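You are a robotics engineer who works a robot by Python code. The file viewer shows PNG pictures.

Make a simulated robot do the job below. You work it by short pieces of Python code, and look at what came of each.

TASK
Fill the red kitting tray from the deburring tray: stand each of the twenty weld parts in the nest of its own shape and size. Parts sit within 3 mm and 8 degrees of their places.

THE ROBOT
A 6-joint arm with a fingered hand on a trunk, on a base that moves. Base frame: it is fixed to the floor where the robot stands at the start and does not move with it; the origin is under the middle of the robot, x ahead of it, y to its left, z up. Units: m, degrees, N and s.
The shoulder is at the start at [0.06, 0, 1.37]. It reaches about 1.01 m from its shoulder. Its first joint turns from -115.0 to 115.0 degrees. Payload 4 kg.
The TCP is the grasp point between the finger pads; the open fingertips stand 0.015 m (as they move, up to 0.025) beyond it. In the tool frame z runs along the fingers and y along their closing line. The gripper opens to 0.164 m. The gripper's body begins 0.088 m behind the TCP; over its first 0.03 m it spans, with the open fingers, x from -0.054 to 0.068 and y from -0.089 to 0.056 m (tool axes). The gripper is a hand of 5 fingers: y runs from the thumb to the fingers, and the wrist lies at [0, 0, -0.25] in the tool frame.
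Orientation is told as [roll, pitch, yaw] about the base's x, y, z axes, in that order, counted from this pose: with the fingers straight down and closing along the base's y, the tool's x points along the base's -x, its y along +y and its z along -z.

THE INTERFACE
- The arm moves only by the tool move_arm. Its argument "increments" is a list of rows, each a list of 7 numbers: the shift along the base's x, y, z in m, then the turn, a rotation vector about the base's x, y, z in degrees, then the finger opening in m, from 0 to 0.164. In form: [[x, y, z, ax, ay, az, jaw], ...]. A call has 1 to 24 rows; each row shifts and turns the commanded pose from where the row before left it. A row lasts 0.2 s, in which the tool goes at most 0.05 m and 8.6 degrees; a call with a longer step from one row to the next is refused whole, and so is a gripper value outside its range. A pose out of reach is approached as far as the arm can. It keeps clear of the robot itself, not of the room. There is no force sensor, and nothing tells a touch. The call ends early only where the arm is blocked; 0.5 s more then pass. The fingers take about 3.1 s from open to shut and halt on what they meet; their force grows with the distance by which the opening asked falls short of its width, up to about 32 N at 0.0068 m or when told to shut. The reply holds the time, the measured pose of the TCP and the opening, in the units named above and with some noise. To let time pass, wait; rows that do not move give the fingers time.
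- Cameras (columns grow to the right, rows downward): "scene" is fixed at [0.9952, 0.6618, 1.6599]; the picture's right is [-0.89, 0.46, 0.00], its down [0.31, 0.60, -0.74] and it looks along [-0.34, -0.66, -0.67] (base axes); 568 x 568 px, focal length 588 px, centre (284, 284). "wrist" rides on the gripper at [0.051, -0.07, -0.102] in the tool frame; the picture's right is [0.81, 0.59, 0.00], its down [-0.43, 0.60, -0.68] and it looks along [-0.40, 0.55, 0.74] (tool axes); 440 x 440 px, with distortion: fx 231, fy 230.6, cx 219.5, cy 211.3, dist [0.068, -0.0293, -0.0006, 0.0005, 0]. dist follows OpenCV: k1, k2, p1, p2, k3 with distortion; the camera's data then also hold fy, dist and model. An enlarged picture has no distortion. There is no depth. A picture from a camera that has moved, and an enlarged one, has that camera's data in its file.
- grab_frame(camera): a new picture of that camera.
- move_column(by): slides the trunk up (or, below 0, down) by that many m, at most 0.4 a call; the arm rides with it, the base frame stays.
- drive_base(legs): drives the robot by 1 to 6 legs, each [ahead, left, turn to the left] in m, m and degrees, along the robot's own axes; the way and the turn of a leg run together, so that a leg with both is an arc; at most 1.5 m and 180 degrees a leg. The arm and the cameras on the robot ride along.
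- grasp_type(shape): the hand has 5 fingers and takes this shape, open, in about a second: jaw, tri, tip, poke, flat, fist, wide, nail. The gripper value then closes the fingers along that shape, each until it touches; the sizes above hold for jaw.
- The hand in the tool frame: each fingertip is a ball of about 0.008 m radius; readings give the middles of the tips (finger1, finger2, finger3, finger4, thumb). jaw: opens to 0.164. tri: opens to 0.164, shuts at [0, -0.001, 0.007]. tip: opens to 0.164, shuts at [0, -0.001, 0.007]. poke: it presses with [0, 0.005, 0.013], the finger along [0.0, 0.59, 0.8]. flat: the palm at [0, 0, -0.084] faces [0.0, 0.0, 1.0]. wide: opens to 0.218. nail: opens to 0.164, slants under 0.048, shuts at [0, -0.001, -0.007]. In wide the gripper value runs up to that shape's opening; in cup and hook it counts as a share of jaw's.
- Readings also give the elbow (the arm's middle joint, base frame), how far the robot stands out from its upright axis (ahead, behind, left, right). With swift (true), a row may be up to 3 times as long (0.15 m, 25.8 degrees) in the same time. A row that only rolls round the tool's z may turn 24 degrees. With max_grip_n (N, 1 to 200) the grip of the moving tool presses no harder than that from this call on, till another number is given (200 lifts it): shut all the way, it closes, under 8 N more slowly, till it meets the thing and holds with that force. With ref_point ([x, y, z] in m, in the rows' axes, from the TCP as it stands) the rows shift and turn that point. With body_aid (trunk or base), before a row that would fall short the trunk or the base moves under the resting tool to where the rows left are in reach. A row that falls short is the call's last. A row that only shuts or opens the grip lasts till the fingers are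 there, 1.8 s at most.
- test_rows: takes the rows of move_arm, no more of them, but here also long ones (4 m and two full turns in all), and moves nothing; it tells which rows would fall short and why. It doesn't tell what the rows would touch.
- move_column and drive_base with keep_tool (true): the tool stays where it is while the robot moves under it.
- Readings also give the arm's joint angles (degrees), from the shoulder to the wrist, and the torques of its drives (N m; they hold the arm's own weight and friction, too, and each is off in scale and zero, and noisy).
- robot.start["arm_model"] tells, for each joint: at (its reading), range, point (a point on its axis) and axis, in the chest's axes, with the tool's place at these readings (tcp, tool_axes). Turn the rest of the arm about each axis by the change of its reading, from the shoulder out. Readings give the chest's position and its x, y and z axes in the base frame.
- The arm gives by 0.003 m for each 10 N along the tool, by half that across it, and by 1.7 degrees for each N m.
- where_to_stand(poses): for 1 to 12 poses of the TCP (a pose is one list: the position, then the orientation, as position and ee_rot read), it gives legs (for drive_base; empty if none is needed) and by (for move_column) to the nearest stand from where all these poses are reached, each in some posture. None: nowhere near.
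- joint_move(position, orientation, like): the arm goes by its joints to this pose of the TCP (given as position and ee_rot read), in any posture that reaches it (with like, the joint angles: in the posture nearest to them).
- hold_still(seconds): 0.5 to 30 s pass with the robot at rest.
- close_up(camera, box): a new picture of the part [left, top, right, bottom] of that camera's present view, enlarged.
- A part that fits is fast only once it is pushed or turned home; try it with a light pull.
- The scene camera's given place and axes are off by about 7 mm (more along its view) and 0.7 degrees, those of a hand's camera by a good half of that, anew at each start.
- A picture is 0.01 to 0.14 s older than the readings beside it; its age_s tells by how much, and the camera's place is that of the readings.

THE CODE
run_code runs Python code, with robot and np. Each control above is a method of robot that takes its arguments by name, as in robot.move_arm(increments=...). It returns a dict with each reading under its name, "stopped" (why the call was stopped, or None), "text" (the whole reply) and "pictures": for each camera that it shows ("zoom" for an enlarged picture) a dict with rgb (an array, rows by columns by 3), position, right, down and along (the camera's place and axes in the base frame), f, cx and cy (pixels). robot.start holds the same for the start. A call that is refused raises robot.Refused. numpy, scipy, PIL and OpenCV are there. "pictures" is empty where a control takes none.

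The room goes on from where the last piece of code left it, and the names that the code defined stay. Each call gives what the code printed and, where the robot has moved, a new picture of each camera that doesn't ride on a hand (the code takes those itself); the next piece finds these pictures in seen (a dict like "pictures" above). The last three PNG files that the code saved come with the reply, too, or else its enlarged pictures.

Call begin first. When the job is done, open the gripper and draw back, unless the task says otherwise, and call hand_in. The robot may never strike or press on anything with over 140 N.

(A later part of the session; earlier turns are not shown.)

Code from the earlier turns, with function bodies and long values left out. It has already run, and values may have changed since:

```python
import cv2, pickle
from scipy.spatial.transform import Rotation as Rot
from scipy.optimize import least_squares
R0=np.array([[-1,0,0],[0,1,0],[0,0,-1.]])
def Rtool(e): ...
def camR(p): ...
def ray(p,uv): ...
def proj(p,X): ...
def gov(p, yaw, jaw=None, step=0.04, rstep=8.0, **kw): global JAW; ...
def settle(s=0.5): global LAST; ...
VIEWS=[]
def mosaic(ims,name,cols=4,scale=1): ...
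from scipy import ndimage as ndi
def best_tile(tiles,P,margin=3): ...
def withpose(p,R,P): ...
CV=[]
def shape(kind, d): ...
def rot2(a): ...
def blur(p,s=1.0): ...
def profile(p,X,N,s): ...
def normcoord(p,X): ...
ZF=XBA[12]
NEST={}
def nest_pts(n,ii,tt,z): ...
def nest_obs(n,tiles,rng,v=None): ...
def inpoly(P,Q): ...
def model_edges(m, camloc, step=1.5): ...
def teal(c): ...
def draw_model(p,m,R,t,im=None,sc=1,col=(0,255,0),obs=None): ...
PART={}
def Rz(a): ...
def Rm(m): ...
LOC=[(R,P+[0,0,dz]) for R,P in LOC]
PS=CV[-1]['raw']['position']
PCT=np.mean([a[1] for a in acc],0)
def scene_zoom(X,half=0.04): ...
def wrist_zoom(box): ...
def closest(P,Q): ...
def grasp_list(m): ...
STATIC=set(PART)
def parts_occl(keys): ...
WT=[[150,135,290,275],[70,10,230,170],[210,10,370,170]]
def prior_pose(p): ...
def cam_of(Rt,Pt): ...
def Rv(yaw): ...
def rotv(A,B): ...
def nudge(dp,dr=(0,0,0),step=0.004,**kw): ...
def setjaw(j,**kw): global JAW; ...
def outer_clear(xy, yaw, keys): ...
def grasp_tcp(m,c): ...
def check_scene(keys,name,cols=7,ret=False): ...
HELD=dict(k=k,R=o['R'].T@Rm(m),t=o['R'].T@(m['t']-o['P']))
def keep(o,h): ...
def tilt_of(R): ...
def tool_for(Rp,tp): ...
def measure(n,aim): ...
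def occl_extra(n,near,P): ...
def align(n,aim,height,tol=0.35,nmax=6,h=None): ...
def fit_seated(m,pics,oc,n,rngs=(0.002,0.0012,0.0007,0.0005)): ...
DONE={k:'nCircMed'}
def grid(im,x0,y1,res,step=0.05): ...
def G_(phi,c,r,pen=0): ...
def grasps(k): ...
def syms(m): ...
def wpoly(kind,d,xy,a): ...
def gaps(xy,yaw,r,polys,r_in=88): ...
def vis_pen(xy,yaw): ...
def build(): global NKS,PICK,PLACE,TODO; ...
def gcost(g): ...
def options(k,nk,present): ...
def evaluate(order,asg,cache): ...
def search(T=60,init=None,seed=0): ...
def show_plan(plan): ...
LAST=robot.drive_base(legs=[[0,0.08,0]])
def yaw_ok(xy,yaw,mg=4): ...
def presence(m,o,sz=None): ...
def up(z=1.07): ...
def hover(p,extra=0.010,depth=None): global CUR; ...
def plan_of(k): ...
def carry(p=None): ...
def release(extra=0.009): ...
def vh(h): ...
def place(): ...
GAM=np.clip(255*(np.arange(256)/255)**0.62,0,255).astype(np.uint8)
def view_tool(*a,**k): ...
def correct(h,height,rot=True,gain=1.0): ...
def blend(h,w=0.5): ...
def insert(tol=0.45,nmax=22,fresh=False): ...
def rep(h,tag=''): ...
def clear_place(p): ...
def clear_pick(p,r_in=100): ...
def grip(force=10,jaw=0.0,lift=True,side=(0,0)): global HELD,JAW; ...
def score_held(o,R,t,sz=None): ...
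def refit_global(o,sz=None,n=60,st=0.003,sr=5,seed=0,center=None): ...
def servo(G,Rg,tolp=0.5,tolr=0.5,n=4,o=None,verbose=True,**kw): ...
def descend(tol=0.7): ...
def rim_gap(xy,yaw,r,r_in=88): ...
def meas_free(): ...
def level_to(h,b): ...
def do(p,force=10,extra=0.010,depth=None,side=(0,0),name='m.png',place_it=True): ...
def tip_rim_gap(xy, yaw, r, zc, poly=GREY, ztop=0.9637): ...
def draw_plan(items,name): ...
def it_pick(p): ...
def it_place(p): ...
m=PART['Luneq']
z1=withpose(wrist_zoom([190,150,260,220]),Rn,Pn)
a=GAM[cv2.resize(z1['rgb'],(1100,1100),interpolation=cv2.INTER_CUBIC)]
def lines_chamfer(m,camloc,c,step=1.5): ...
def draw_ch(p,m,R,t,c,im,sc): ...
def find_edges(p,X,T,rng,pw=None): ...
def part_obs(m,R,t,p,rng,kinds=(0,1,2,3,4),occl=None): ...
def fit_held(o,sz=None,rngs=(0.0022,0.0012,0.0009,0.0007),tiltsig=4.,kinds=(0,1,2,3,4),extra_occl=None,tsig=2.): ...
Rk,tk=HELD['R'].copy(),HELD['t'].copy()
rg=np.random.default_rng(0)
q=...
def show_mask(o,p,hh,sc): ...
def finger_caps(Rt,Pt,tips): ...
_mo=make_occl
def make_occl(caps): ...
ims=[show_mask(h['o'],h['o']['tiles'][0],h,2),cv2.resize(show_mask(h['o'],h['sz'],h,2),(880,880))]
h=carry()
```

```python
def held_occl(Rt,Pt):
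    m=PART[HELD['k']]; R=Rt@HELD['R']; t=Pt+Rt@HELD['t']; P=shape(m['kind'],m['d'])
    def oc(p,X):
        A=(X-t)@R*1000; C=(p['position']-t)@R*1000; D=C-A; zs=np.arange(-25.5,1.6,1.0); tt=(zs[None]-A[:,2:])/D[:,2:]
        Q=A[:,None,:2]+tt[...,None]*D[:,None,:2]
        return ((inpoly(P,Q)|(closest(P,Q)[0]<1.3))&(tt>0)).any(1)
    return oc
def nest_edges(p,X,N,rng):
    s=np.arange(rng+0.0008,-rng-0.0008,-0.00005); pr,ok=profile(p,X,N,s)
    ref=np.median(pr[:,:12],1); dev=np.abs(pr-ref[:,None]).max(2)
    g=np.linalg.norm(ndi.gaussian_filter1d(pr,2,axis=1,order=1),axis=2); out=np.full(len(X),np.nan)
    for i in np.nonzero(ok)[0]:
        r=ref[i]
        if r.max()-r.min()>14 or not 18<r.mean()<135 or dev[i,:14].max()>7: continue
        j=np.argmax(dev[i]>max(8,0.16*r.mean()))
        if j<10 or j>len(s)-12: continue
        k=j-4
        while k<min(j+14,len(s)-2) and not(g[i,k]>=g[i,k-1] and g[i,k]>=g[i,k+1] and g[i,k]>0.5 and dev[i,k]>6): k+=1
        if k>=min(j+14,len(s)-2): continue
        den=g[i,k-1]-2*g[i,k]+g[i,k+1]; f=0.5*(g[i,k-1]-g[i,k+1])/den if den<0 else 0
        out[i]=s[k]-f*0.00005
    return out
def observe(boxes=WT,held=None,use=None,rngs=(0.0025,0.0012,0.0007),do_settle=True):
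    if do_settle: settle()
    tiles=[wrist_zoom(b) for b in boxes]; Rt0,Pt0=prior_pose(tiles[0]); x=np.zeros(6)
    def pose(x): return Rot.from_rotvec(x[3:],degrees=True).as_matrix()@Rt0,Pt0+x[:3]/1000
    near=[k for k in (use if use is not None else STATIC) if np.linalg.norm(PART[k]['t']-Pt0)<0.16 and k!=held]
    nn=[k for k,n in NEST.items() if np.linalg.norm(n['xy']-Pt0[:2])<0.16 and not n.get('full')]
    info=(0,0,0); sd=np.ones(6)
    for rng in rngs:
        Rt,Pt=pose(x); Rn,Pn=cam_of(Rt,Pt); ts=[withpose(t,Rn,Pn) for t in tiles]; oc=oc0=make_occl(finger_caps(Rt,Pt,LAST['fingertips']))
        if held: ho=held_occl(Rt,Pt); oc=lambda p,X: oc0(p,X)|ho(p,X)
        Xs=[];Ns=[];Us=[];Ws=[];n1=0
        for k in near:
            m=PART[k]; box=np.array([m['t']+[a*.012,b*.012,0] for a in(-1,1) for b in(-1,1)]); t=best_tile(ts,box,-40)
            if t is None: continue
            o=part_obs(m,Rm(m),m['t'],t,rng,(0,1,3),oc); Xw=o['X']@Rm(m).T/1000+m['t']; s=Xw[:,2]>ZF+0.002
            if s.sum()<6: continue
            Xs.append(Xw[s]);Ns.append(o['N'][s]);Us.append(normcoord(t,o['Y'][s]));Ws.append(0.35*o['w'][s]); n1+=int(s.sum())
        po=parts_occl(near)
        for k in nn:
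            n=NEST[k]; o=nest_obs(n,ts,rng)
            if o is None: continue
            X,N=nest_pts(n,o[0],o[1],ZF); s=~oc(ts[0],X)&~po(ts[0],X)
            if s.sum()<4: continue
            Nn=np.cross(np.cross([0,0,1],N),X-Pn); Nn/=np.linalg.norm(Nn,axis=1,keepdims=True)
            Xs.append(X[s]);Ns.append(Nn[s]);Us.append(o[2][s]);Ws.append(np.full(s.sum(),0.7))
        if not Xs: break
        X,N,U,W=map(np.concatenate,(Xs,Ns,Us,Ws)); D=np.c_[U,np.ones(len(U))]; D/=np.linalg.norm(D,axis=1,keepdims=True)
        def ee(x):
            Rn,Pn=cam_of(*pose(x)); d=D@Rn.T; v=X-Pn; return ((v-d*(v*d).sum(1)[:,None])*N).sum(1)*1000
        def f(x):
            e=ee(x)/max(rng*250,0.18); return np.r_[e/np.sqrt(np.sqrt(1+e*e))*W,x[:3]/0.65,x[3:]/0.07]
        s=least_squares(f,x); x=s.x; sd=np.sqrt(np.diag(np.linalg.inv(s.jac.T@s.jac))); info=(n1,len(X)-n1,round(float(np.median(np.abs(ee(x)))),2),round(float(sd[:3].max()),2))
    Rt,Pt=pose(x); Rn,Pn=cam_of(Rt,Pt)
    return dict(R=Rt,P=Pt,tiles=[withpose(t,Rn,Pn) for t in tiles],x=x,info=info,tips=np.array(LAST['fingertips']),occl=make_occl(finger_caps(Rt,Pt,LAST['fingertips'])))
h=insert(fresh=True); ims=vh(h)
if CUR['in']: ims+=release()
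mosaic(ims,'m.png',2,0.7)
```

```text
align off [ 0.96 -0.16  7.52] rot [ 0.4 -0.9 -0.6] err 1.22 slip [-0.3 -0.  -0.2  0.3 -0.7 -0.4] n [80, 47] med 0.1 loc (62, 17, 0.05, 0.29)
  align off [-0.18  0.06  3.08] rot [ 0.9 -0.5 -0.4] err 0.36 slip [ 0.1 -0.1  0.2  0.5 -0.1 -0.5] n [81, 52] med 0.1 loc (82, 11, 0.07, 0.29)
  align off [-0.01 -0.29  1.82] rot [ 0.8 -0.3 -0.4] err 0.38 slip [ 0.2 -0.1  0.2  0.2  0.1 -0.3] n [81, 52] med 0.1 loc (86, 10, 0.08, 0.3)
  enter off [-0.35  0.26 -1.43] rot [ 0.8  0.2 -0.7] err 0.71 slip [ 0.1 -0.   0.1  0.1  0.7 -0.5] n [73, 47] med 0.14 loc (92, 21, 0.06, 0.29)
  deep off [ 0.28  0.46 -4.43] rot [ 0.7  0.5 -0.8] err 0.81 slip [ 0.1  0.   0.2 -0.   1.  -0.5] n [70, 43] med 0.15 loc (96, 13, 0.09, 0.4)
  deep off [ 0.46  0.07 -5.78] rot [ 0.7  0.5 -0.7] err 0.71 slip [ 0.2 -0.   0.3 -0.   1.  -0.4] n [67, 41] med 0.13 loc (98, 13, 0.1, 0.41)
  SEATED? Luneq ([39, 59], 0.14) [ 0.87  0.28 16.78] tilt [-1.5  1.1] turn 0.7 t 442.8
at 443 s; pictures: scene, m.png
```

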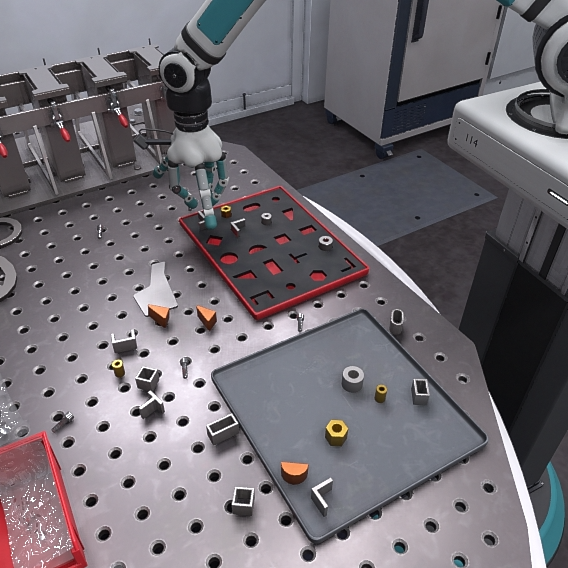

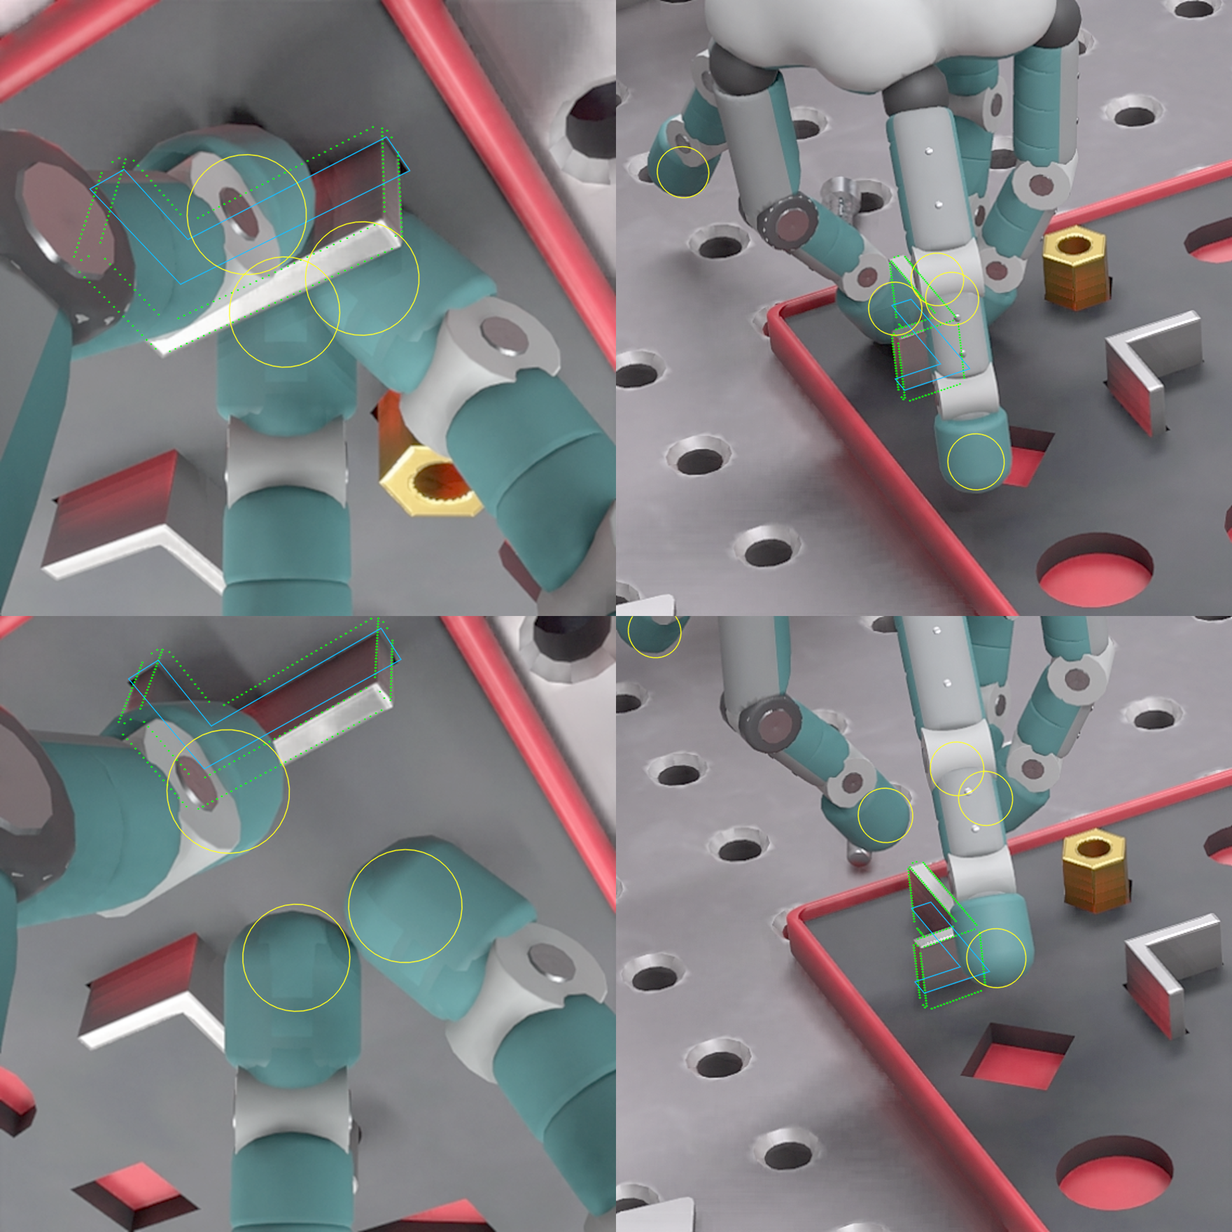

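```python
ZSEAT=ZF+0.0162
def refit_seated(keys,verbose=True):
    Rt,Pt=Rtool(LAST['ee_rot']),np.array(LAST['position']); hand=make_occl(finger_caps(Rt,Pt,LAST['fingertips'])+[(Pt+[0,0,0.13],Pt+[0,0,0.35],0.07)])
    for k in keys:
        m=PART[k]; n=NEST[DONE[k]]; sz=scene_zoom(m['t']-[0,0,0.008],0.04); ex=occl_extra(n,[q for q in STATIC if q!=k and np.linalg.norm(PART[q]['t']-m['t'])<0.1],None)
        mm=dict(m,t=np.r_[m['t'][:2],ZSEAT],tilt=np.zeros(2))
        for rng in(0.0015,0.001,0.0008,0.0007):
            o=part_obs(mm,Rm(mm),mm['t'],sz,rng,(0,1,3,4),lambda p,X:hand(p,X)|ex(p,X))
            if len(o['X'])<30: break
            f=lambda x:np.r_[((o['X']@Rz(x[2]).T+[x[0],x[1],ZSEAT*1000]-o['Y']*1000)*o['N']).sum(1)*o['w'],(x[2]-mm['a'])*(100 if m['kind']=='circ' else 0.01)]
            s=least_squares(f,np.r_[mm['t'][:2]*1000,mm['a']],loss='cauchy',f_scale=0.2); mm['t'][:2]=s.x[:2]/1000; mm['a']=s.x[2]
        else:
            m.update(t=mm['t'],a=mm['a'],tilt=np.zeros(2)); FRESH.discard(k)
            if verbose: print('  seat',k,np.round((m['t'][:2]-n['xy'])*1000,2),round((m['a']-n['a']+15)%(45 if 'sq' in k else 30)-15,1) if m['kind']!='circ' else '',len(o['X']),round(float(np.median(np.abs(s.fun))),2))
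FRESH=set(DONE)
_hover=hover
def hover(p,extra=0.010,depth=None):
    o=_hover(p,extra,depth)
    if FRESH: refit_seated(list(FRESH))
    return o
_release=release
def release(extra=None):
    ims=_release(CUR.get('rel',0.007) if extra is None else extra); FRESH.add(CUR['k']); return ims
print(do(plan_of('sqB')))
```

```text
== sqB nSqB gaps (np.float64(12.3), 'L2') (np.float64(13.6), 'L1')
hover sqB [ 0.94  0.34 -0.47  0.   -0.01 -0.01] (149, 0, 0.12, 0.32) [(87, 98, 104)] [-17.6, 59.3, 0.0, 76.1, 0.1, 44.3, 139.5]
  above [  1.1   2.1 -13. ] (98, 0, 0.37, 0.44)
  servo [ 0.13  0.08 -0.86] [-0.04 -0.31  0.16] (148, 0, 0.14, 0.36)
  servo [-0.22 -0.03  0.87] [-0.18 -0.39  0.13] (143, 0, 0.1, 0.35)
  servo [-0.09  0.48 -1.18] [-0.12 -0.36  0.16] (128, 0, 0.18, 0.35)
  servo [0.89 0.37 0.84] [-0.11 -0.3   0.19] (110, 0, 0.16, 0.39)
  at part [(62, 104, 104)]
  gripped 0.0247 [[0.1106, -0.0362, -0.0073], [0.0124, 0.0187, 0.0064], [-0.0108, 0.0167, 0.0063], [-0.1113, -0.0364, -0.0089], [0.0001, -0.019, 0.0073]]
  held 0.0241 [[0.088, -0.0294, 0.0053], [0.0123, 0.0161, 0.0057], [-0.0109, 0.0162, 0.0071], [-0.0891, -0.0283, 0.0053], [0.0001, -0.019, 0.0073]] 
   slip [ 0.2  0.8  0.  -6.2  1.5  1.4] sd [0.2 0.1 0.4 0.4 0.4 0.4] [[47, 28, 21, 16, 5]] 0.16
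  global 81 122 [ 0.1  1.  -0.8]
  doubtful grip
False
at 462 s; pictures: scene, m.png
```

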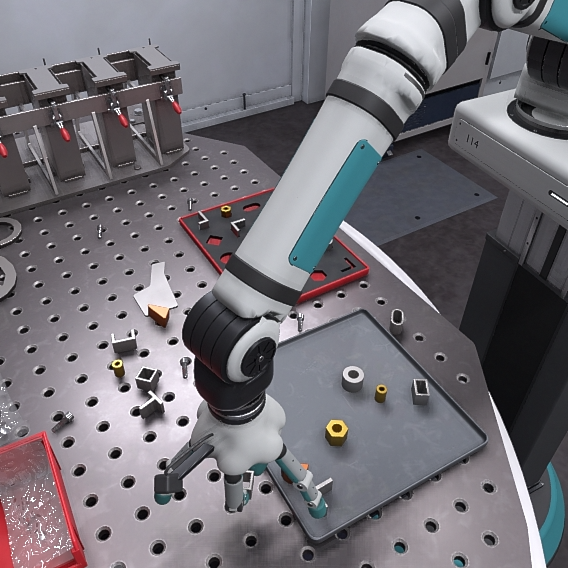

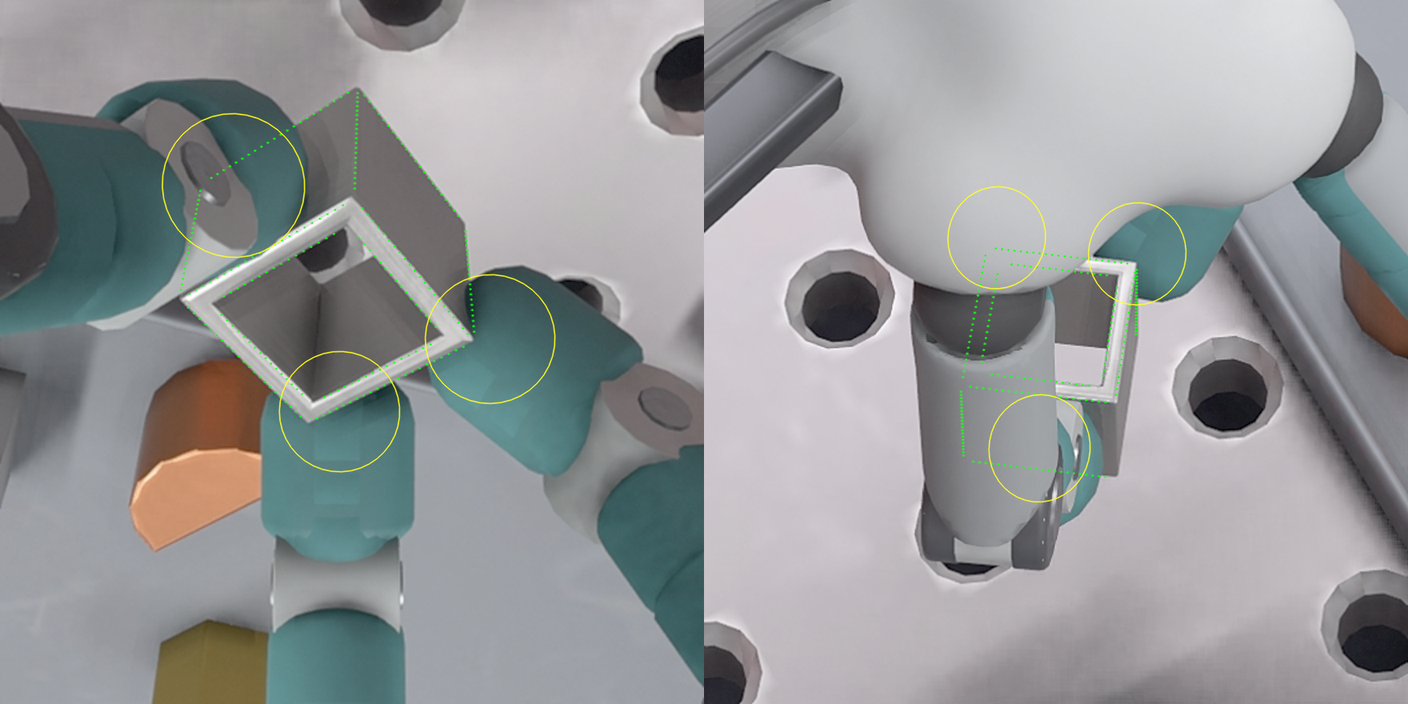

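```python
print(np.round(Rot.from_matrix(HELD['R']@(R0.T@Rz(-CUR['g']['phi'])).T).as_rotvec(degrees=True),1),HELD['t']*1000)
h=carry()
def room(h):
    dR=Rot.from_rotvec(h['dr'],degrees=True).as_matrix(); T=(h['o']['tips']@h['o']['R'].T+h['o']['P']-h['b'])@dR.T
    return np.round(T[:,2]*1000-10.5,1)
print('depth each fingertip allows',room(h),h['o']['tips']); mosaic(vh(h),'m.png',2)
```

```text
[0.4 2.  0.6] [ 0.6624 -1.6551 -0.1576]
  over off [-1.05  1.66 16.03] rot [ 1.9  1.4 -0.5] err 2.10 slip [ 0.2 -0.4 -0.7  0.8 -0.3  0.1] n [154, 59] med 0.11 loc (148, 45, 0.12, 0.18)
depth each fingertip allows [ 5.5  7.7  8.1 12.6  6.3] [[ 0.088  -0.0294  0.0053]
 [ 0.012   0.0167  0.0058]
 [-0.0125  0.0155  0.0064]
 [-0.0891 -0.0283  0.0053]
 [ 0.0001 -0.0199  0.0079]]
at 472 s; pictures: scene, m.png
```

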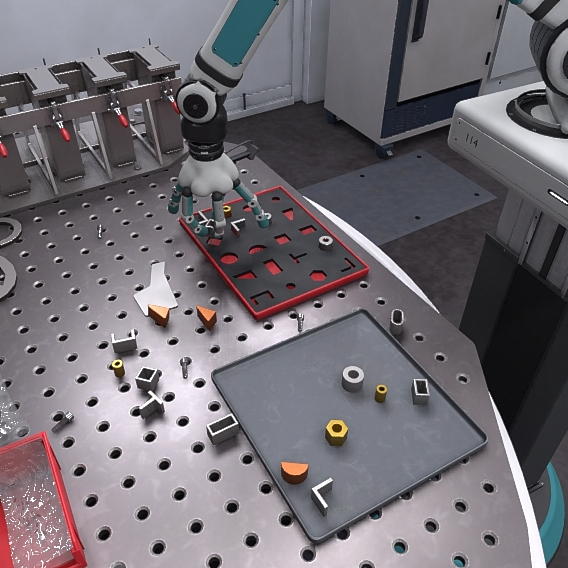

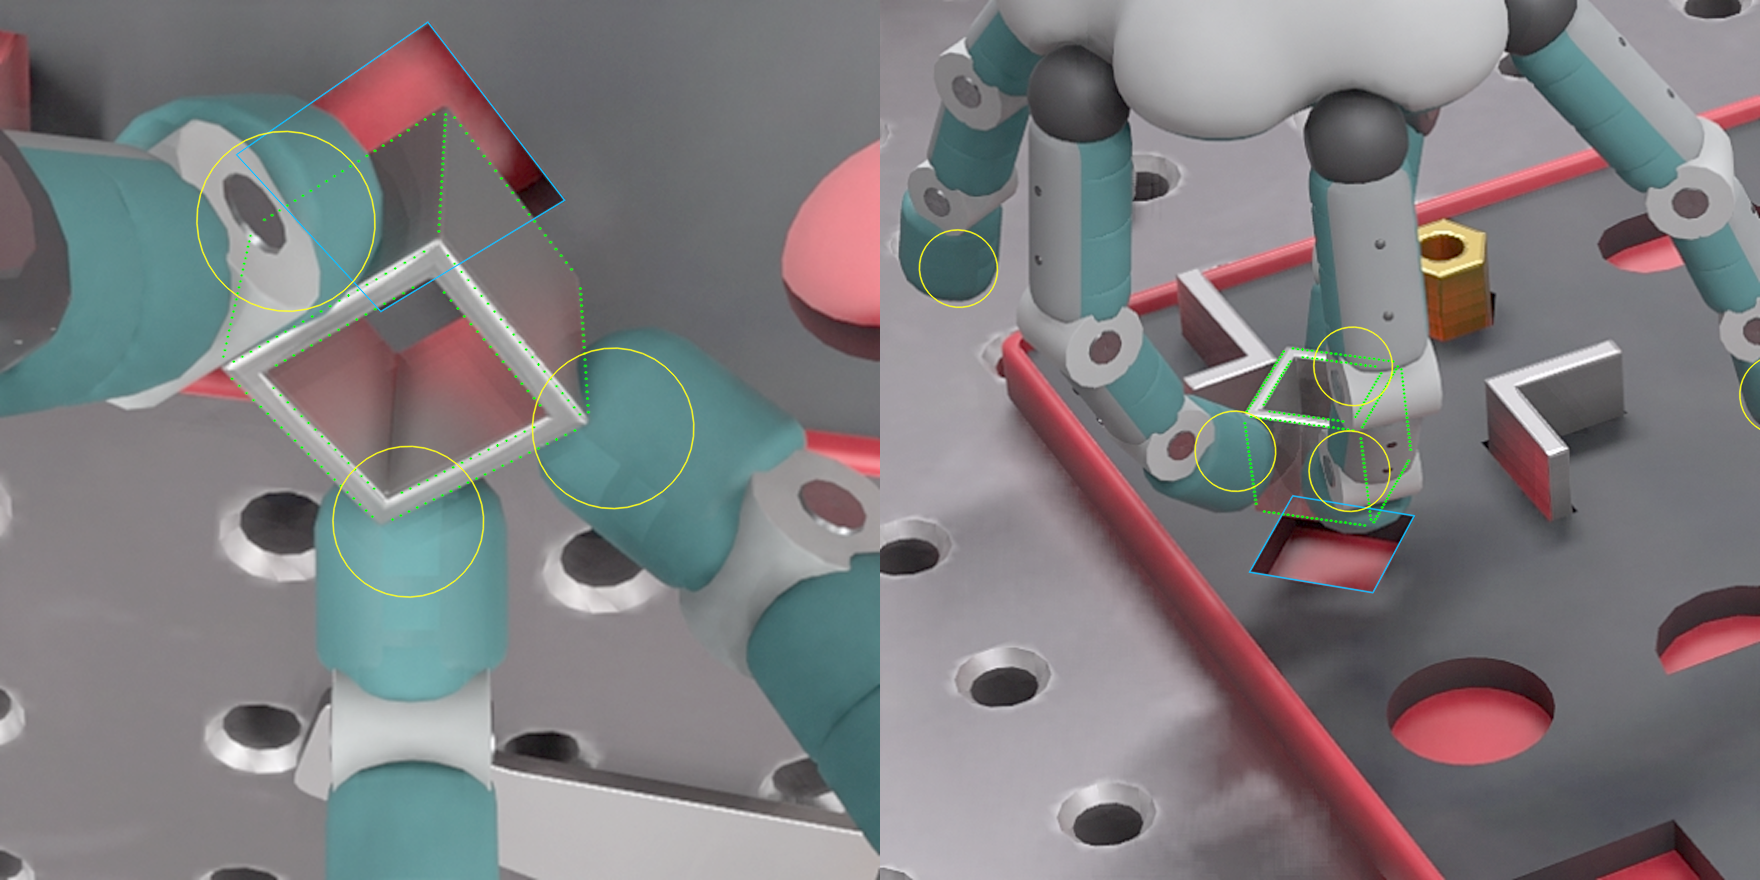

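```python
h=insert(); ims=vh(h)
if CUR['in']: ims+=release()
mosaic(ims,'m.png',2,0.7)
def observe(boxes=WT,held=None,use=None,do_settle=True):
    if do_settle: settle()
    tiles=[wrist_zoom(b) for b in boxes]; Rt0,Pt0=prior_pose(tiles[0])
    def pose(x): return Rot.from_rotvec(x[3:],degrees=True).as_matrix()@Rt0,Pt0+x[:3]/1000
    near=[k for k in (use if use is not None else STATIC) if np.linalg.norm(PART[k]['t']-Pt0)<0.16 and k!=held]
    nn=[k for k,n in NEST.items() if np.linalg.norm(n['xy']-Pt0[:2])<0.16 and not n.get('full')]
    def solve(x,rngs):
        info=(0,0,0,0.65); sc=0
        for rng in rngs:
            Rt,Pt=pose(x); Rn,Pn=cam_of(Rt,Pt); ts=[withpose(t,Rn,Pn) for t in tiles]; oc=oc0=make_occl(finger_caps(Rt,Pt,LAST['fingertips']))
            if held: ho=held_occl(Rt,Pt); oc=lambda p,X: oc0(p,X)|ho(p,X)
            Xs=[];Ns=[];Us=[];Ws=[];n1=0
            for k in near:
                m=PART[k]; box=np.array([m['t']+[a*.012,b*.012,0] for a in(-1,1) for b in(-1,1)]); t=best_tile(ts,box,-40)
                if t is None: continue
                o=part_obs(m,Rm(m),m['t'],t,rng,(0,1,3),oc); Xw=o['X']@Rm(m).T/1000+m['t']; s=Xw[:,2]>ZF+0.002
                if s.sum()<6: continue
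                Xs.append(Xw[s]);Ns.append(o['N'][s]);Us.append(normcoord(t,o['Y'][s]));Ws.append(0.35*o['w'][s]); n1+=int(s.sum())
            po=parts_occl(near)
            for k in nn:
                n=NEST[k]; o=nest_obs(n,ts,rng)
                if o is None: continue
                X,N=nest_pts(n,o[0],o[1],ZF); s=~oc(ts[0],X)&~po(ts[0],X)
                if s.sum()<4: continue
                Nn=np.cross(np.cross([0,0,1],N),X-Pn); Nn/=np.linalg.norm(Nn,axis=1,keepdims=True)
                Xs.append(X[s]);Ns.append(Nn[s]);Us.append(o[2][s]);Ws.append(np.full(s.sum(),0.7))
            if not Xs: break
            X,N,U,W=map(np.concatenate,(Xs,Ns,Us,Ws)); D=np.c_[U,np.ones(len(U))]; D/=np.linalg.norm(D,axis=1,keepdims=True)
            def ee(x):
                Rn,Pn=cam_of(*pose(x)); d=D@Rn.T; v=X-Pn; return ((v-d*(v*d).sum(1)[:,None])*N).sum(1)*1000
            def f(x):
                e=ee(x)/max(rng*250,0.18); return np.r_[e/np.sqrt(np.sqrt(1+e*e))*W,x[:3]/0.65,x[3:]/0.07]
            s=least_squares(f,x); x=s.x; sd=np.sqrt(np.diag(np.linalg.inv(s.jac.T@s.jac))); e=ee(x)
            info=(n1,len(X)-n1,round(float(np.median(np.abs(e))),2),round(float(sd[:3].max()),2)); sc=(W*np.exp(-(e/0.25)**2)).sum()
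        return sc,x,info
    for t in tiles: blur(t,0.6)
    R_=[solve(np.zeros(6),(0.0025,0.0012,0.0007))]
    if R_[0][2][2]>0.08:
        R_.append(solve(np.zeros(6),(0.0012,0.0009,0.0007)))
        if min(r[2][2] for r in R_)>0.12:
            Rn,_=cam_of(Rt0,Pt0)
            for d in (Rn[:,0],-Rn[:,0],Rn[:,1],-Rn[:,1]): R_.append(solve(np.r_[d*1.1,0,0,0],(0.0012,0.0009,0.0007)))
    sc,x,info=max(R_,key=lambda r:r[0])
    Rt,Pt=pose(x); Rn,Pn=cam_of(Rt,Pt)
    return dict(R=Rt,P=Pt,tiles=[withpose(t,Rn,Pn) for t in tiles],x=x,info=info,tips=np.array(LAST['fingertips']),occl=make_occl(finger_caps(Rt,Pt,LAST['fingertips'])))
def do(p,force=10,extra=0.010,depth=None,side=(0,0),name='m.png',place_it=True,rel=0.007):
    k=p['k']; m=PART[k]; print('==',k,p['nk'],'gaps',clear_pick(p),clear_place(p))
    o=hover(p,extra,depth); CUR['rel']=rel
    if CUR['ok']: o=descend()
    if not CUR['ok']: mosaic(view_tool(o,m,Rm(m),m['t']),name,2,0.8); print('  stopped before the grip'); return False
    ims=grip(force,side=side); R0_,t0=HELD['R'].copy(),HELD['t'].copy()
    h=refit_global(CUR['o'],n=20,st=0.0012,sr=2); CUR['h']=h; dt=(HELD['t']-t0)*1000; dr=rotv(HELD['R'],R0_)
    print('  in hand',round(h['score']),np.round(dt,1),np.round(dr,1),h['med']); ims=view_tool(CUR['o'],m,h['R'],h['t'])
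    if np.abs(dt).max()>3 or np.abs(dr).max()>6 or h['score']<35: mosaic(ims,name,2,0.8); print('  doubtful grip'); return False
    if not place_it: mosaic(ims,name,2,0.8); return True
    mosaic(place(),name,2,0.65); return k in DONE
```

```text
align off [ 0.71 -0.08  3.52] rot [ 0.1  0.9 -0.1] err 0.74 slip [ 0.2  0.1 -0.1 -0.2  0.6 -0.1] n [153, 61] med 0.12 loc (51, 36, 0.04, 0.31)
  align off [-0.43 -0.57  1.41] rot [ 0.1  0.9 -0.1] err 0.75 slip [ 0.   0.  -0.  -0.1  0.2 -0. ] n [153, 61] med 0.11 loc (51, 9, 0.15, 0.41)
  align off [-0.27 -0.57  2.23] rot [ 0.1  0.8 -0.1] err 0.67 slip [-0.1 -0.   0.2 -0.1  0.1 -0.1] n [152, 63] med 0.11 loc (52, 11, 0.13, 0.37)
  align off [0.32 0.3  1.11] rot [ 0.1  0.9 -0.1] err 0.46 slip [-0.1 -0.   0.1 -0.1  0.1 -0. ] n [154, 62] med 0.11 loc (47, 17, 0.14, 0.36)
  enter off [ 0.12  0.67 -2.07] rot [0.2 0.  0.1] err 0.71 slip [ 0.7  0.2 -0.9  0.1 -0.8  0.2] n [131, 52] med 0.13 loc (46, 9, 0.11, 0.42)
  deep off [-0.42 -0.44 -4.61] rot [-0.1  0.2 -0.1] err 0.63 slip [ 0.2  0.1 -0.3 -0.1 -0.7  0. ] n [129, 53] med 0.12 loc (49, 8, 0.1, 0.4)
  deep off [ 0.37  0.46 -5.62] rot [-0.1  0.1 -0.2] err 0.63 slip [ 0.3  0.1 -0.5 -0.1 -0.7 -0. ] n [128, 52] med 0.11 loc (44, 12, 0.09, 0.46)
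  SEATED? sqB ([103, 97], 0.11) [ 0.34  0.34 16.21] tilt [-0.1  0. ] turn -0.4 t 484.0
at 484 s; pictures: scene, m.png
```

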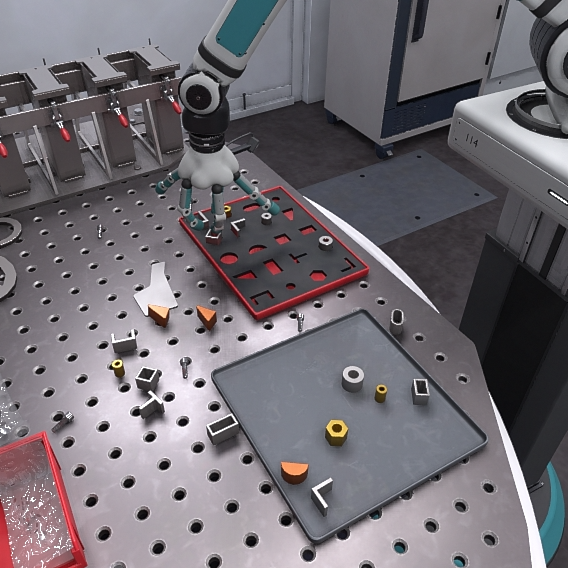

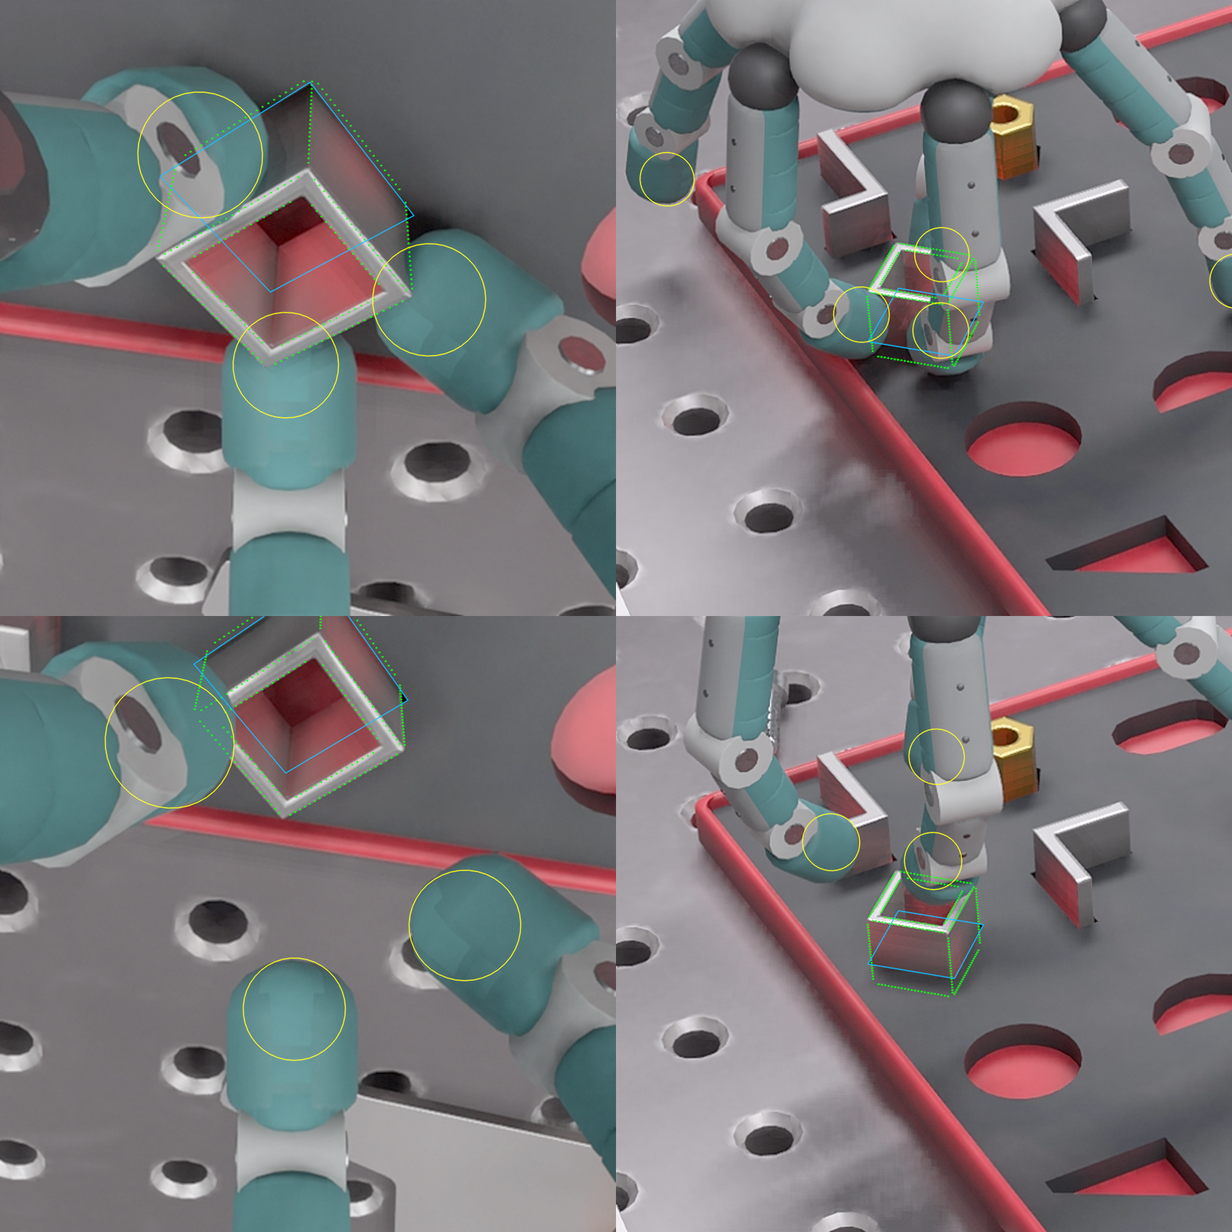

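```python
TC=np.mean([n['xy'] for n in NEST.values()],0)*1000
RIM=np.array([TC[0],TC[1],4.2,120.,160.,(ZF*1000),2.3])   # cx, cy, angle, half sizes of the centre line, its height, radius
def rim_line(q,side,s):
    U=np.array([(1,0),(0,1),(-1,0),(0,-1)],float)[side]; Tn=np.c_[-U[:,1],U[:,0]]; hs=np.where(side%2==0,q[3],q[4]); R=rot2(q[2])
    return np.c_[((U*hs[:,None]+Tn*s[:,None])@R.T+q[:2]),np.full(len(s),q[5])]/1000,np.c_[Tn@R.T,np.zeros(len(s))]
RSIDE=np.concatenate([np.full(len(np.arange(-L,L,3.)),i) for i,L in enumerate([150,110,150,110])]); RS_=np.concatenate([np.arange(-L,L,3.) for L in [150,110,150,110]])
def rim_pts(q,side,s,C):
    X,T=rim_line(q,side,s); V=X-C; V/=np.linalg.norm(V,axis=1,keepdims=True); N=np.cross(T,V); N/=np.linalg.norm(N,axis=1,keepdims=True); N*=np.sign(N[:,2:])
    return X+N*q[6]/1000,N
def rim_obs(ts,rng,oc=None):
    C=ts[0]['position']; X,N=rim_pts(RIM,RSIDE,RS_,C); todo=(N[:,2]>0.15)&(N[:,2]<0.85)&(((X-C)@camR(ts[0])[:,2])>0.03); out=[]
    if oc is not None and todo.any(): todo[todo]=~oc(ts[0],X[todo])
    for t in ts:
        idx=np.nonzero(todo)[0]
        if not len(idx): break
        uv=proj(t,X[idx]); H,W=t['rgb'].shape[:2]; idx=idx[(uv[:,0]>0)&(uv[:,0]<W)&(uv[:,1]>0)&(uv[:,1]<H)]
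        if not len(idx): continue
        s=np.arange(-rng-0.0007,rng+0.0007,0.00005); pr,ok=profile(t,X[idx],N[idx],s); red=(pr[...,0]-pr[...,1])/(pr[...,0]+pr[...,1]+10)
        gr=np.linalg.norm(ndi.gaussian_filter1d(pr,2.5,axis=1,order=1),axis=2); dr=-ndi.gaussian_filter1d(red,2.5,axis=1,order=1); j=(gr*np.maximum(dr,0)).argmax(1); i=np.arange(len(idx))
        ok&=(j>10)&(j<len(s)-11); jj=np.clip(j,10,len(s)-11); ok&=(red[i,jj-10]>0.25)&(red[i,jj+10]<0.13)&~teal(pr).any(1)
        if ok.any(): out.append((idx[ok],normcoord(t,(X[idx]+N[idx]*s[j][:,None])[ok]))); todo[idx[ok]]=False
    if not out: return None
    return np.concatenate([o[0] for o in out]),np.concatenate([o[1] for o in out])
RV=[CV[i] for i in (0,1,2,3,13,19,20,21)]+[dict(raw=withpose(v['raw'],*L),tiles=[withpose(t,*L) for t in v['tiles']]) for v,L in zip(VIEWS[21:],LOC[21:])]
for rng in(0.004,0.0025,0.0012,0.0008):
    A=[]
    for v in RV:
        o=rim_obs(v['tiles'],rng)
        if o is not None: d=np.c_[o[1],np.ones(len(o[1]))]@camR(v['raw']).T; A.append((o[0],d/np.linalg.norm(d,axis=1,keepdims=True),np.tile(v['raw']['position'],(len(d),1))))
    idx,D,C=[np.concatenate([a[j] for a in A]) for j in range(3)]
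    def f(q): X,N=rim_pts(q,RSIDE[idx],RS_[idx],C); v=X-C; return ((v-D*(v*D).sum(1)[:,None])*N).sum(1)*1000
    s=least_squares(f,RIM,loss='cauchy',f_scale=rng*200); RIM=s.x; print(np.round(RIM,2),len(idx),np.median(np.abs(s.fun)),np.percentile(np.abs(s.fun),90))
```

```text
[ 608.38 -141.88    4.16  118.25  158.25  963.94    2.15] 2065 0.10159413912211505 0.2758471284107889
[ 608.37 -141.86    4.17  118.24  158.24  963.9     2.17] 2113 0.0954435381902657 0.2741580991827331
[ 608.37 -141.85    4.17  118.23  158.23  963.9     2.17] 2254 0.09794132572713712 0.2995287849139203
[ 608.37 -141.84    4.17  118.22  158.23  963.86    2.18] 2233 0.09368140796004619 0.2915645543055777
at 484 s; pictures: none, as the robot has not moved
```

```python
REDP=np.array([(1,1),(-1,1),(-1,-1),(1,-1)])*(RIM[3:5]+2.2)@rot2(RIM[2]).T+RIM[:2]
def observe(boxes=WT,held=None,use=None,do_settle=True):
    if do_settle: settle()
    tiles=[wrist_zoom(b) for b in boxes]; Rt0,Pt0=prior_pose(tiles[0])
    def pose(x): return Rot.from_rotvec(x[3:],degrees=True).as_matrix()@Rt0,Pt0+x[:3]/1000
    near=[k for k in (use if use is not None else STATIC) if np.linalg.norm(PART[k]['t']-Pt0)<0.16 and k!=held]
    nn=[k for k,n in NEST.items() if np.linalg.norm(n['xy']-Pt0[:2])<0.16 and not n.get('full')]
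    def solve(x,rngs):
        info=(0,0,0,0.65); sc=0; cov=np.eye(3)*0.42
        for rng in rngs:
            Rt,Pt=pose(x); Rn,Pn=cam_of(Rt,Pt); ts=[withpose(t,Rn,Pn) for t in tiles]; oc=oc0=make_occl(finger_caps(Rt,Pt,LAST['fingertips']))
            if held: ho=held_occl(Rt,Pt); oc=lambda p,X: oc0(p,X)|ho(p,X)
            Xs=[];Ns=[];Us=[];Ws=[];n1=0
            for k in near:
                m=PART[k]; box=np.array([m['t']+[a*.012,b*.012,0] for a in(-1,1) for b in(-1,1)]); t=best_tile(ts,box,-40)
                if t is None: continue
                o=part_obs(m,Rm(m),m['t'],t,rng,(0,1,3),oc); Xw=o['X']@Rm(m).T/1000+m['t']; s=Xw[:,2]>ZF+0.002
                if s.sum()<6: continue
                Xs.append(Xw[s]);Ns.append(o['N'][s]);Us.append(normcoord(t,o['Y'][s]));Ws.append((0.2 if k in FRESH else 0.35)*o['w'][s]); n1+=int(s.sum())
            po=parts_occl(near)
            for k in nn:
                n=NEST[k]; o=nest_obs(n,ts,rng)
                if o is None: continue
                X,N=nest_pts(n,o[0],o[1],ZF); s=~oc(ts[0],X)&~po(ts[0],X)
                if s.sum()<4: continue
                Nn=np.cross(np.cross([0,0,1],N),X-Pn); Nn/=np.linalg.norm(Nn,axis=1,keepdims=True)
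                Xs.append(X[s]);Ns.append(Nn[s]);Us.append(o[2][s]);Ws.append(np.full(s.sum(),0.7))
            if len(nn) or Pt[1]<0.08:
                o=rim_obs(ts,rng,lambda p,X:oc(p,X)|po(p,X))
                if o is not None:
                    X,N=rim_pts(RIM,RSIDE[o[0]],RS_[o[0]],Pn); s=np.linalg.norm(X-Pt,axis=1)<0.16
                    if s.sum()>=4: Xs.append(X[s]);Ns.append(N[s]);Us.append(o[1][s]);Ws.append(np.full(s.sum(),0.6))
            if not Xs: break
            X,N,U,W=map(np.concatenate,(Xs,Ns,Us,Ws)); D=np.c_[U,np.ones(len(U))]; D/=np.linalg.norm(D,axis=1,keepdims=True)
            def ee(x):
                Rn,Pn=cam_of(*pose(x)); d=D@Rn.T; v=X-Pn; return ((v-d*(v*d).sum(1)[:,None])*N).sum(1)*1000
            def f(x):
                e=ee(x)/max(rng*250,0.18); return np.r_[e/np.sqrt(np.sqrt(1+e*e))*W,x[:3]/0.65,x[3:]/0.07]
            s=least_squares(f,x); x=s.x; cov=np.linalg.inv(s.jac.T@s.jac)[:3,:3]; e=ee(x)
            info=(n1,len(X)-n1,round(float(np.median(np.abs(e))),2),round(float(np.sqrt(np.diag(cov)).max()),2)); sc=(W*np.exp(-(e/0.25)**2)).sum()
        return sc,x,info,cov
    for t in tiles: blur(t,0.6)
    R_=[solve(np.zeros(6),(0.0025,0.0012,0.0007))]
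    if R_[0][2][2]>0.1:
        R_.append(solve(np.zeros(6),(0.0012,0.0009,0.0007)))
        if min(r[2][2] for r in R_)>0.14:
            Rn,_=cam_of(Rt0,Pt0)
            for d in (Rn[:,0],-Rn[:,0],Rn[:,1],-Rn[:,1]): R_.append(solve(np.r_[d*1.1,0,0,0],(0.0012,0.0009,0.0007)))
    sc,x,info,cov=max(R_,key=lambda r:r[0])
    Rt,Pt=pose(x); Rn,Pn=cam_of(Rt,Pt)
    return dict(R=Rt,P=Pt,tiles=[withpose(t,Rn,Pn) for t in tiles],x=x,info=info,cov=cov,tips=np.array(LAST['fingertips']),occl=make_occl(finger_caps(Rt,Pt,LAST['fingertips'])))
def depth_limit(h):
    o=h['o']; T=o['tips']@o['R'].T+o['P']; lo=T[:,2].min()-0.0105-ZF
    ro=CUR['g']['r']+CUR.get('rel',0.007)*500
    for d in np.arange(lo,-0.006,-0.0003):
        g=99
        for i in range(5):
            u=T[i,:2]-o['P'][:2]; r=np.linalg.norm(u); u/=r
            for rr in ([r*1000,ro] if i in(1,2,4) else [r*1000,r*1000+4]):
                for dr,dz,R in[(0,0,8.),(3,-1.2,8.5),(7,4,10.)] if i in(1,2,4) else [(0,0,10.5)]:
                    q=(o['P'][:2]*1000+u*(rr+dr))[None]; e=closest(REDP,q)[0][0]*(-1 if inpoly(REDP,q)[0] else 1)+2.2
                    g=min(g,np.hypot(e,max(0,(T[i,2]-d)*1000+dz-RIM[5]))-R-2.2)
        if g>=0: return d
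    return -0.006
def insert(tol=0.45,nmax=22,fresh=False):
    n=NEST[CUR['nk']]; aim=CUR['aim']; h=measure(n,aim) if fresh else CUR['h2']; CUR['in']=False; keep(h['o'],h); tries=0; entering=False
    for i in range(nmax):
        z=-h['db'][2]*1000; half=z-h['low']
        if entering:
            if h['high']<-0.45 and h['err']<1.25: break
            jam=h['x'][2]>0.6 or np.abs(h['x'][:2]).max()>0.9 or np.abs(h['x'][3:5]).max()>2.2 or h['err']>1.0
            if not jam and entering<3: correct(h,(z-1.0)/1000,rot=False,gain=0.7); entering+=1
            else:
                tries+=1; print('  on the rim; back up'); keep(h['o'],h); correct(h,(1.5+half)/1000,rot=False); entering=False
                if tries>=3: CUR['h2']=measure(n,aim); return CUR['h2']
        elif np.abs(h['dr'][:2]).max()>2.2 or abs(h['dr'][2])>2: correct(h,max(0.004,min(0.007,z/1000)))
        elif h['low']>5.5: correct(h,0.0035)
        elif h['low']>2.0: correct(h,(1.2+half)/1000)
        elif h['err']<tol+0.012*i: correct(h,(-1.1-half)/1000,rot=False,gain=0.7); entering=1
        else: correct(h,((1.6 if h['low']<1.15 else 0.8)+half)/1000,gain=0.9)
        h=measure(n,aim); rep(h,'enter' if entering else 'align'); CUR['h2']=h
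        if not entering: blend(h)
    else: print('  not in'); return h
    for j in range(4):
        z=-h['db'][2]; target=max(-0.0066,z-depth_limit(h)+0.0002)
        if j==0: print('  depth allowed',round(target*1000,1))
        if z<target+0.0009: break
        correct(h,max(target,z-0.003),rot=False,gain=0.7); h=measure(n,aim); rep(h,'deep'); CUR['h2']=h
        if h['x'][2]>1.2 or h['err']>1.5: print('  it sticks'); break
    CUR['in']=h['high']<-2.5 and h['err']<1.5; return h
up(); gov([0.60,0.20,1.10],-90); refit_seated(list(FRESH))
print(do(plan_of('tubeBig')))
```

```text
seat tubeMed [0.25 0.25]  93 0.05
  seat tubeSmall [ 0.16 -0.03]  92 0.05
  seat hexSmall [ 0.26 -0.59] -2.5 97 0.09
  seat Luneq [ 0.54 -0.38] 0.5 107 0.08
  seat sqB [0.36 0.2 ] -0.4 134 0.08
  seat L1 [-0.41 -0.11] -1.2 109 0.06
== tubeBig nCircBig gaps (np.float64(23.7), 'brassB') (np.float64(13.8), 'sqB')
hover tubeBig [ 0.73  0.72  0.07  0.01 -0.    0.01] (168, 0, 0.23, 0.35) [(70, 72, 72)] [-13.9, 36.0, 0.0, 127.0, 0.1, 17.2, 14.1]
  above [ -0.8  -0.1 -13.6] (174, 0, 0.24, 0.32)
  servo [-0.57  0.64  0.28] [-0.11  0.32 -0.51] (180, 0, 0.18, 0.31)
  at part [(72, 72, 72)]
  gripped 0.0242 [[0.1108, -0.0363, -0.0086], [0.0117, 0.017, 0.0075], [-0.0126, 0.0166, 0.0067], [-0.1111, -0.0358, -0.0096], [0.0, -0.021, 0.0067]]
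  held 0.0245 [[0.0899, -0.0287, 0.0046], [0.0117, 0.017, 0.0075], [-0.0118, 0.0169, 0.0071], [-0.0891, -0.0284, 0.0052], [0.0005, -0.0203, 0.007]] 
   slip [ 0.6 -0.1  0.5  0.2 -0.4  0. ] sd [0.2 0.2 0.3 0.4 0.4 0. ] [[36, 36, 10, 18, 0]] 0.1
  in hand 66 [-0.2  0.7 -0.4] [-0.4  0.3 -1.5] 0.12
  over off [ 1.17 -1.1  14.37] rot [ 0.1 -0.1 -0. ] err 1.60 slip [-0.1  0.   0.2  0.1 -0.4  0. ] n [100, 71] med 0.14 loc (86, 97, 0.05, 0.13)
  align off [0.44 0.02 4.19] rot [-0.4  0.4 -0. ] err 0.44 slip [ 0.3  0.3 -0.1 -0.5  0.6  0. ] n [101, 69] med 0.15 loc (64, 79, 0.05, 0.14)
  align off [ 0.15 -0.7   1.97] rot [-0.4  0.4 -0. ] err 0.71 slip [ 0.1  0.2 -0.1 -0.2  0.3  0. ] n [101, 69] med 0.16 loc (60, 75, 0.05, 0.14)
  align off [ 0.39 -0.38  0.5 ] rot [-0.4  0.4 -0. ] err 0.54 slip [ 0.   0.1 -0.  -0.1  0.2  0. ] n [101, 69] med 0.19 loc (59, 75, 0.05, 0.14)
  align off [-0.03  0.11  1.68] rot [-0.5  0.4 -0. ] err 0.12 slip [ 0.   0.  -0.  -0.1  0.1  0. ] n [101, 69] med 0.15 loc (60, 72, 0.05, 0.14)
  enter off [ 0.11  0.26 -0.54] rot [-0.5  0.5 -0. ] err 0.28 slip [ 0.   0.  -0.  -0.1  0.1  0. ] n [101, 62] med 0.15 loc (58, 70, 0.04, 0.14)
  enter off [-0.87  0.37 -2.05] rot [-0.  0.  0.] err 0.95 slip [-0.2  0.   0.1  0.4 -0.3  0. ] n [91, 62] med 0.11 loc (56, 72, 0.05, 0.13)
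  depth allowed -3.9
  deep off [ 0.12  0.01 -3.28] rot [-0.1  0.2 -0. ] err 0.12 slip [-0.2  0.1  0.1  0.3 -0.2  0. ] n [91, 63] med 0.12 loc (55, 70, 0.05, 0.14)
  SEATED? tubeBig ([81, 85], 0.11) [ 0.14  0.   16.29] tilt [-0.1 -0. ] turn -0.0 t 518.1
True
at 518 s; pictures: scene, m.png
```

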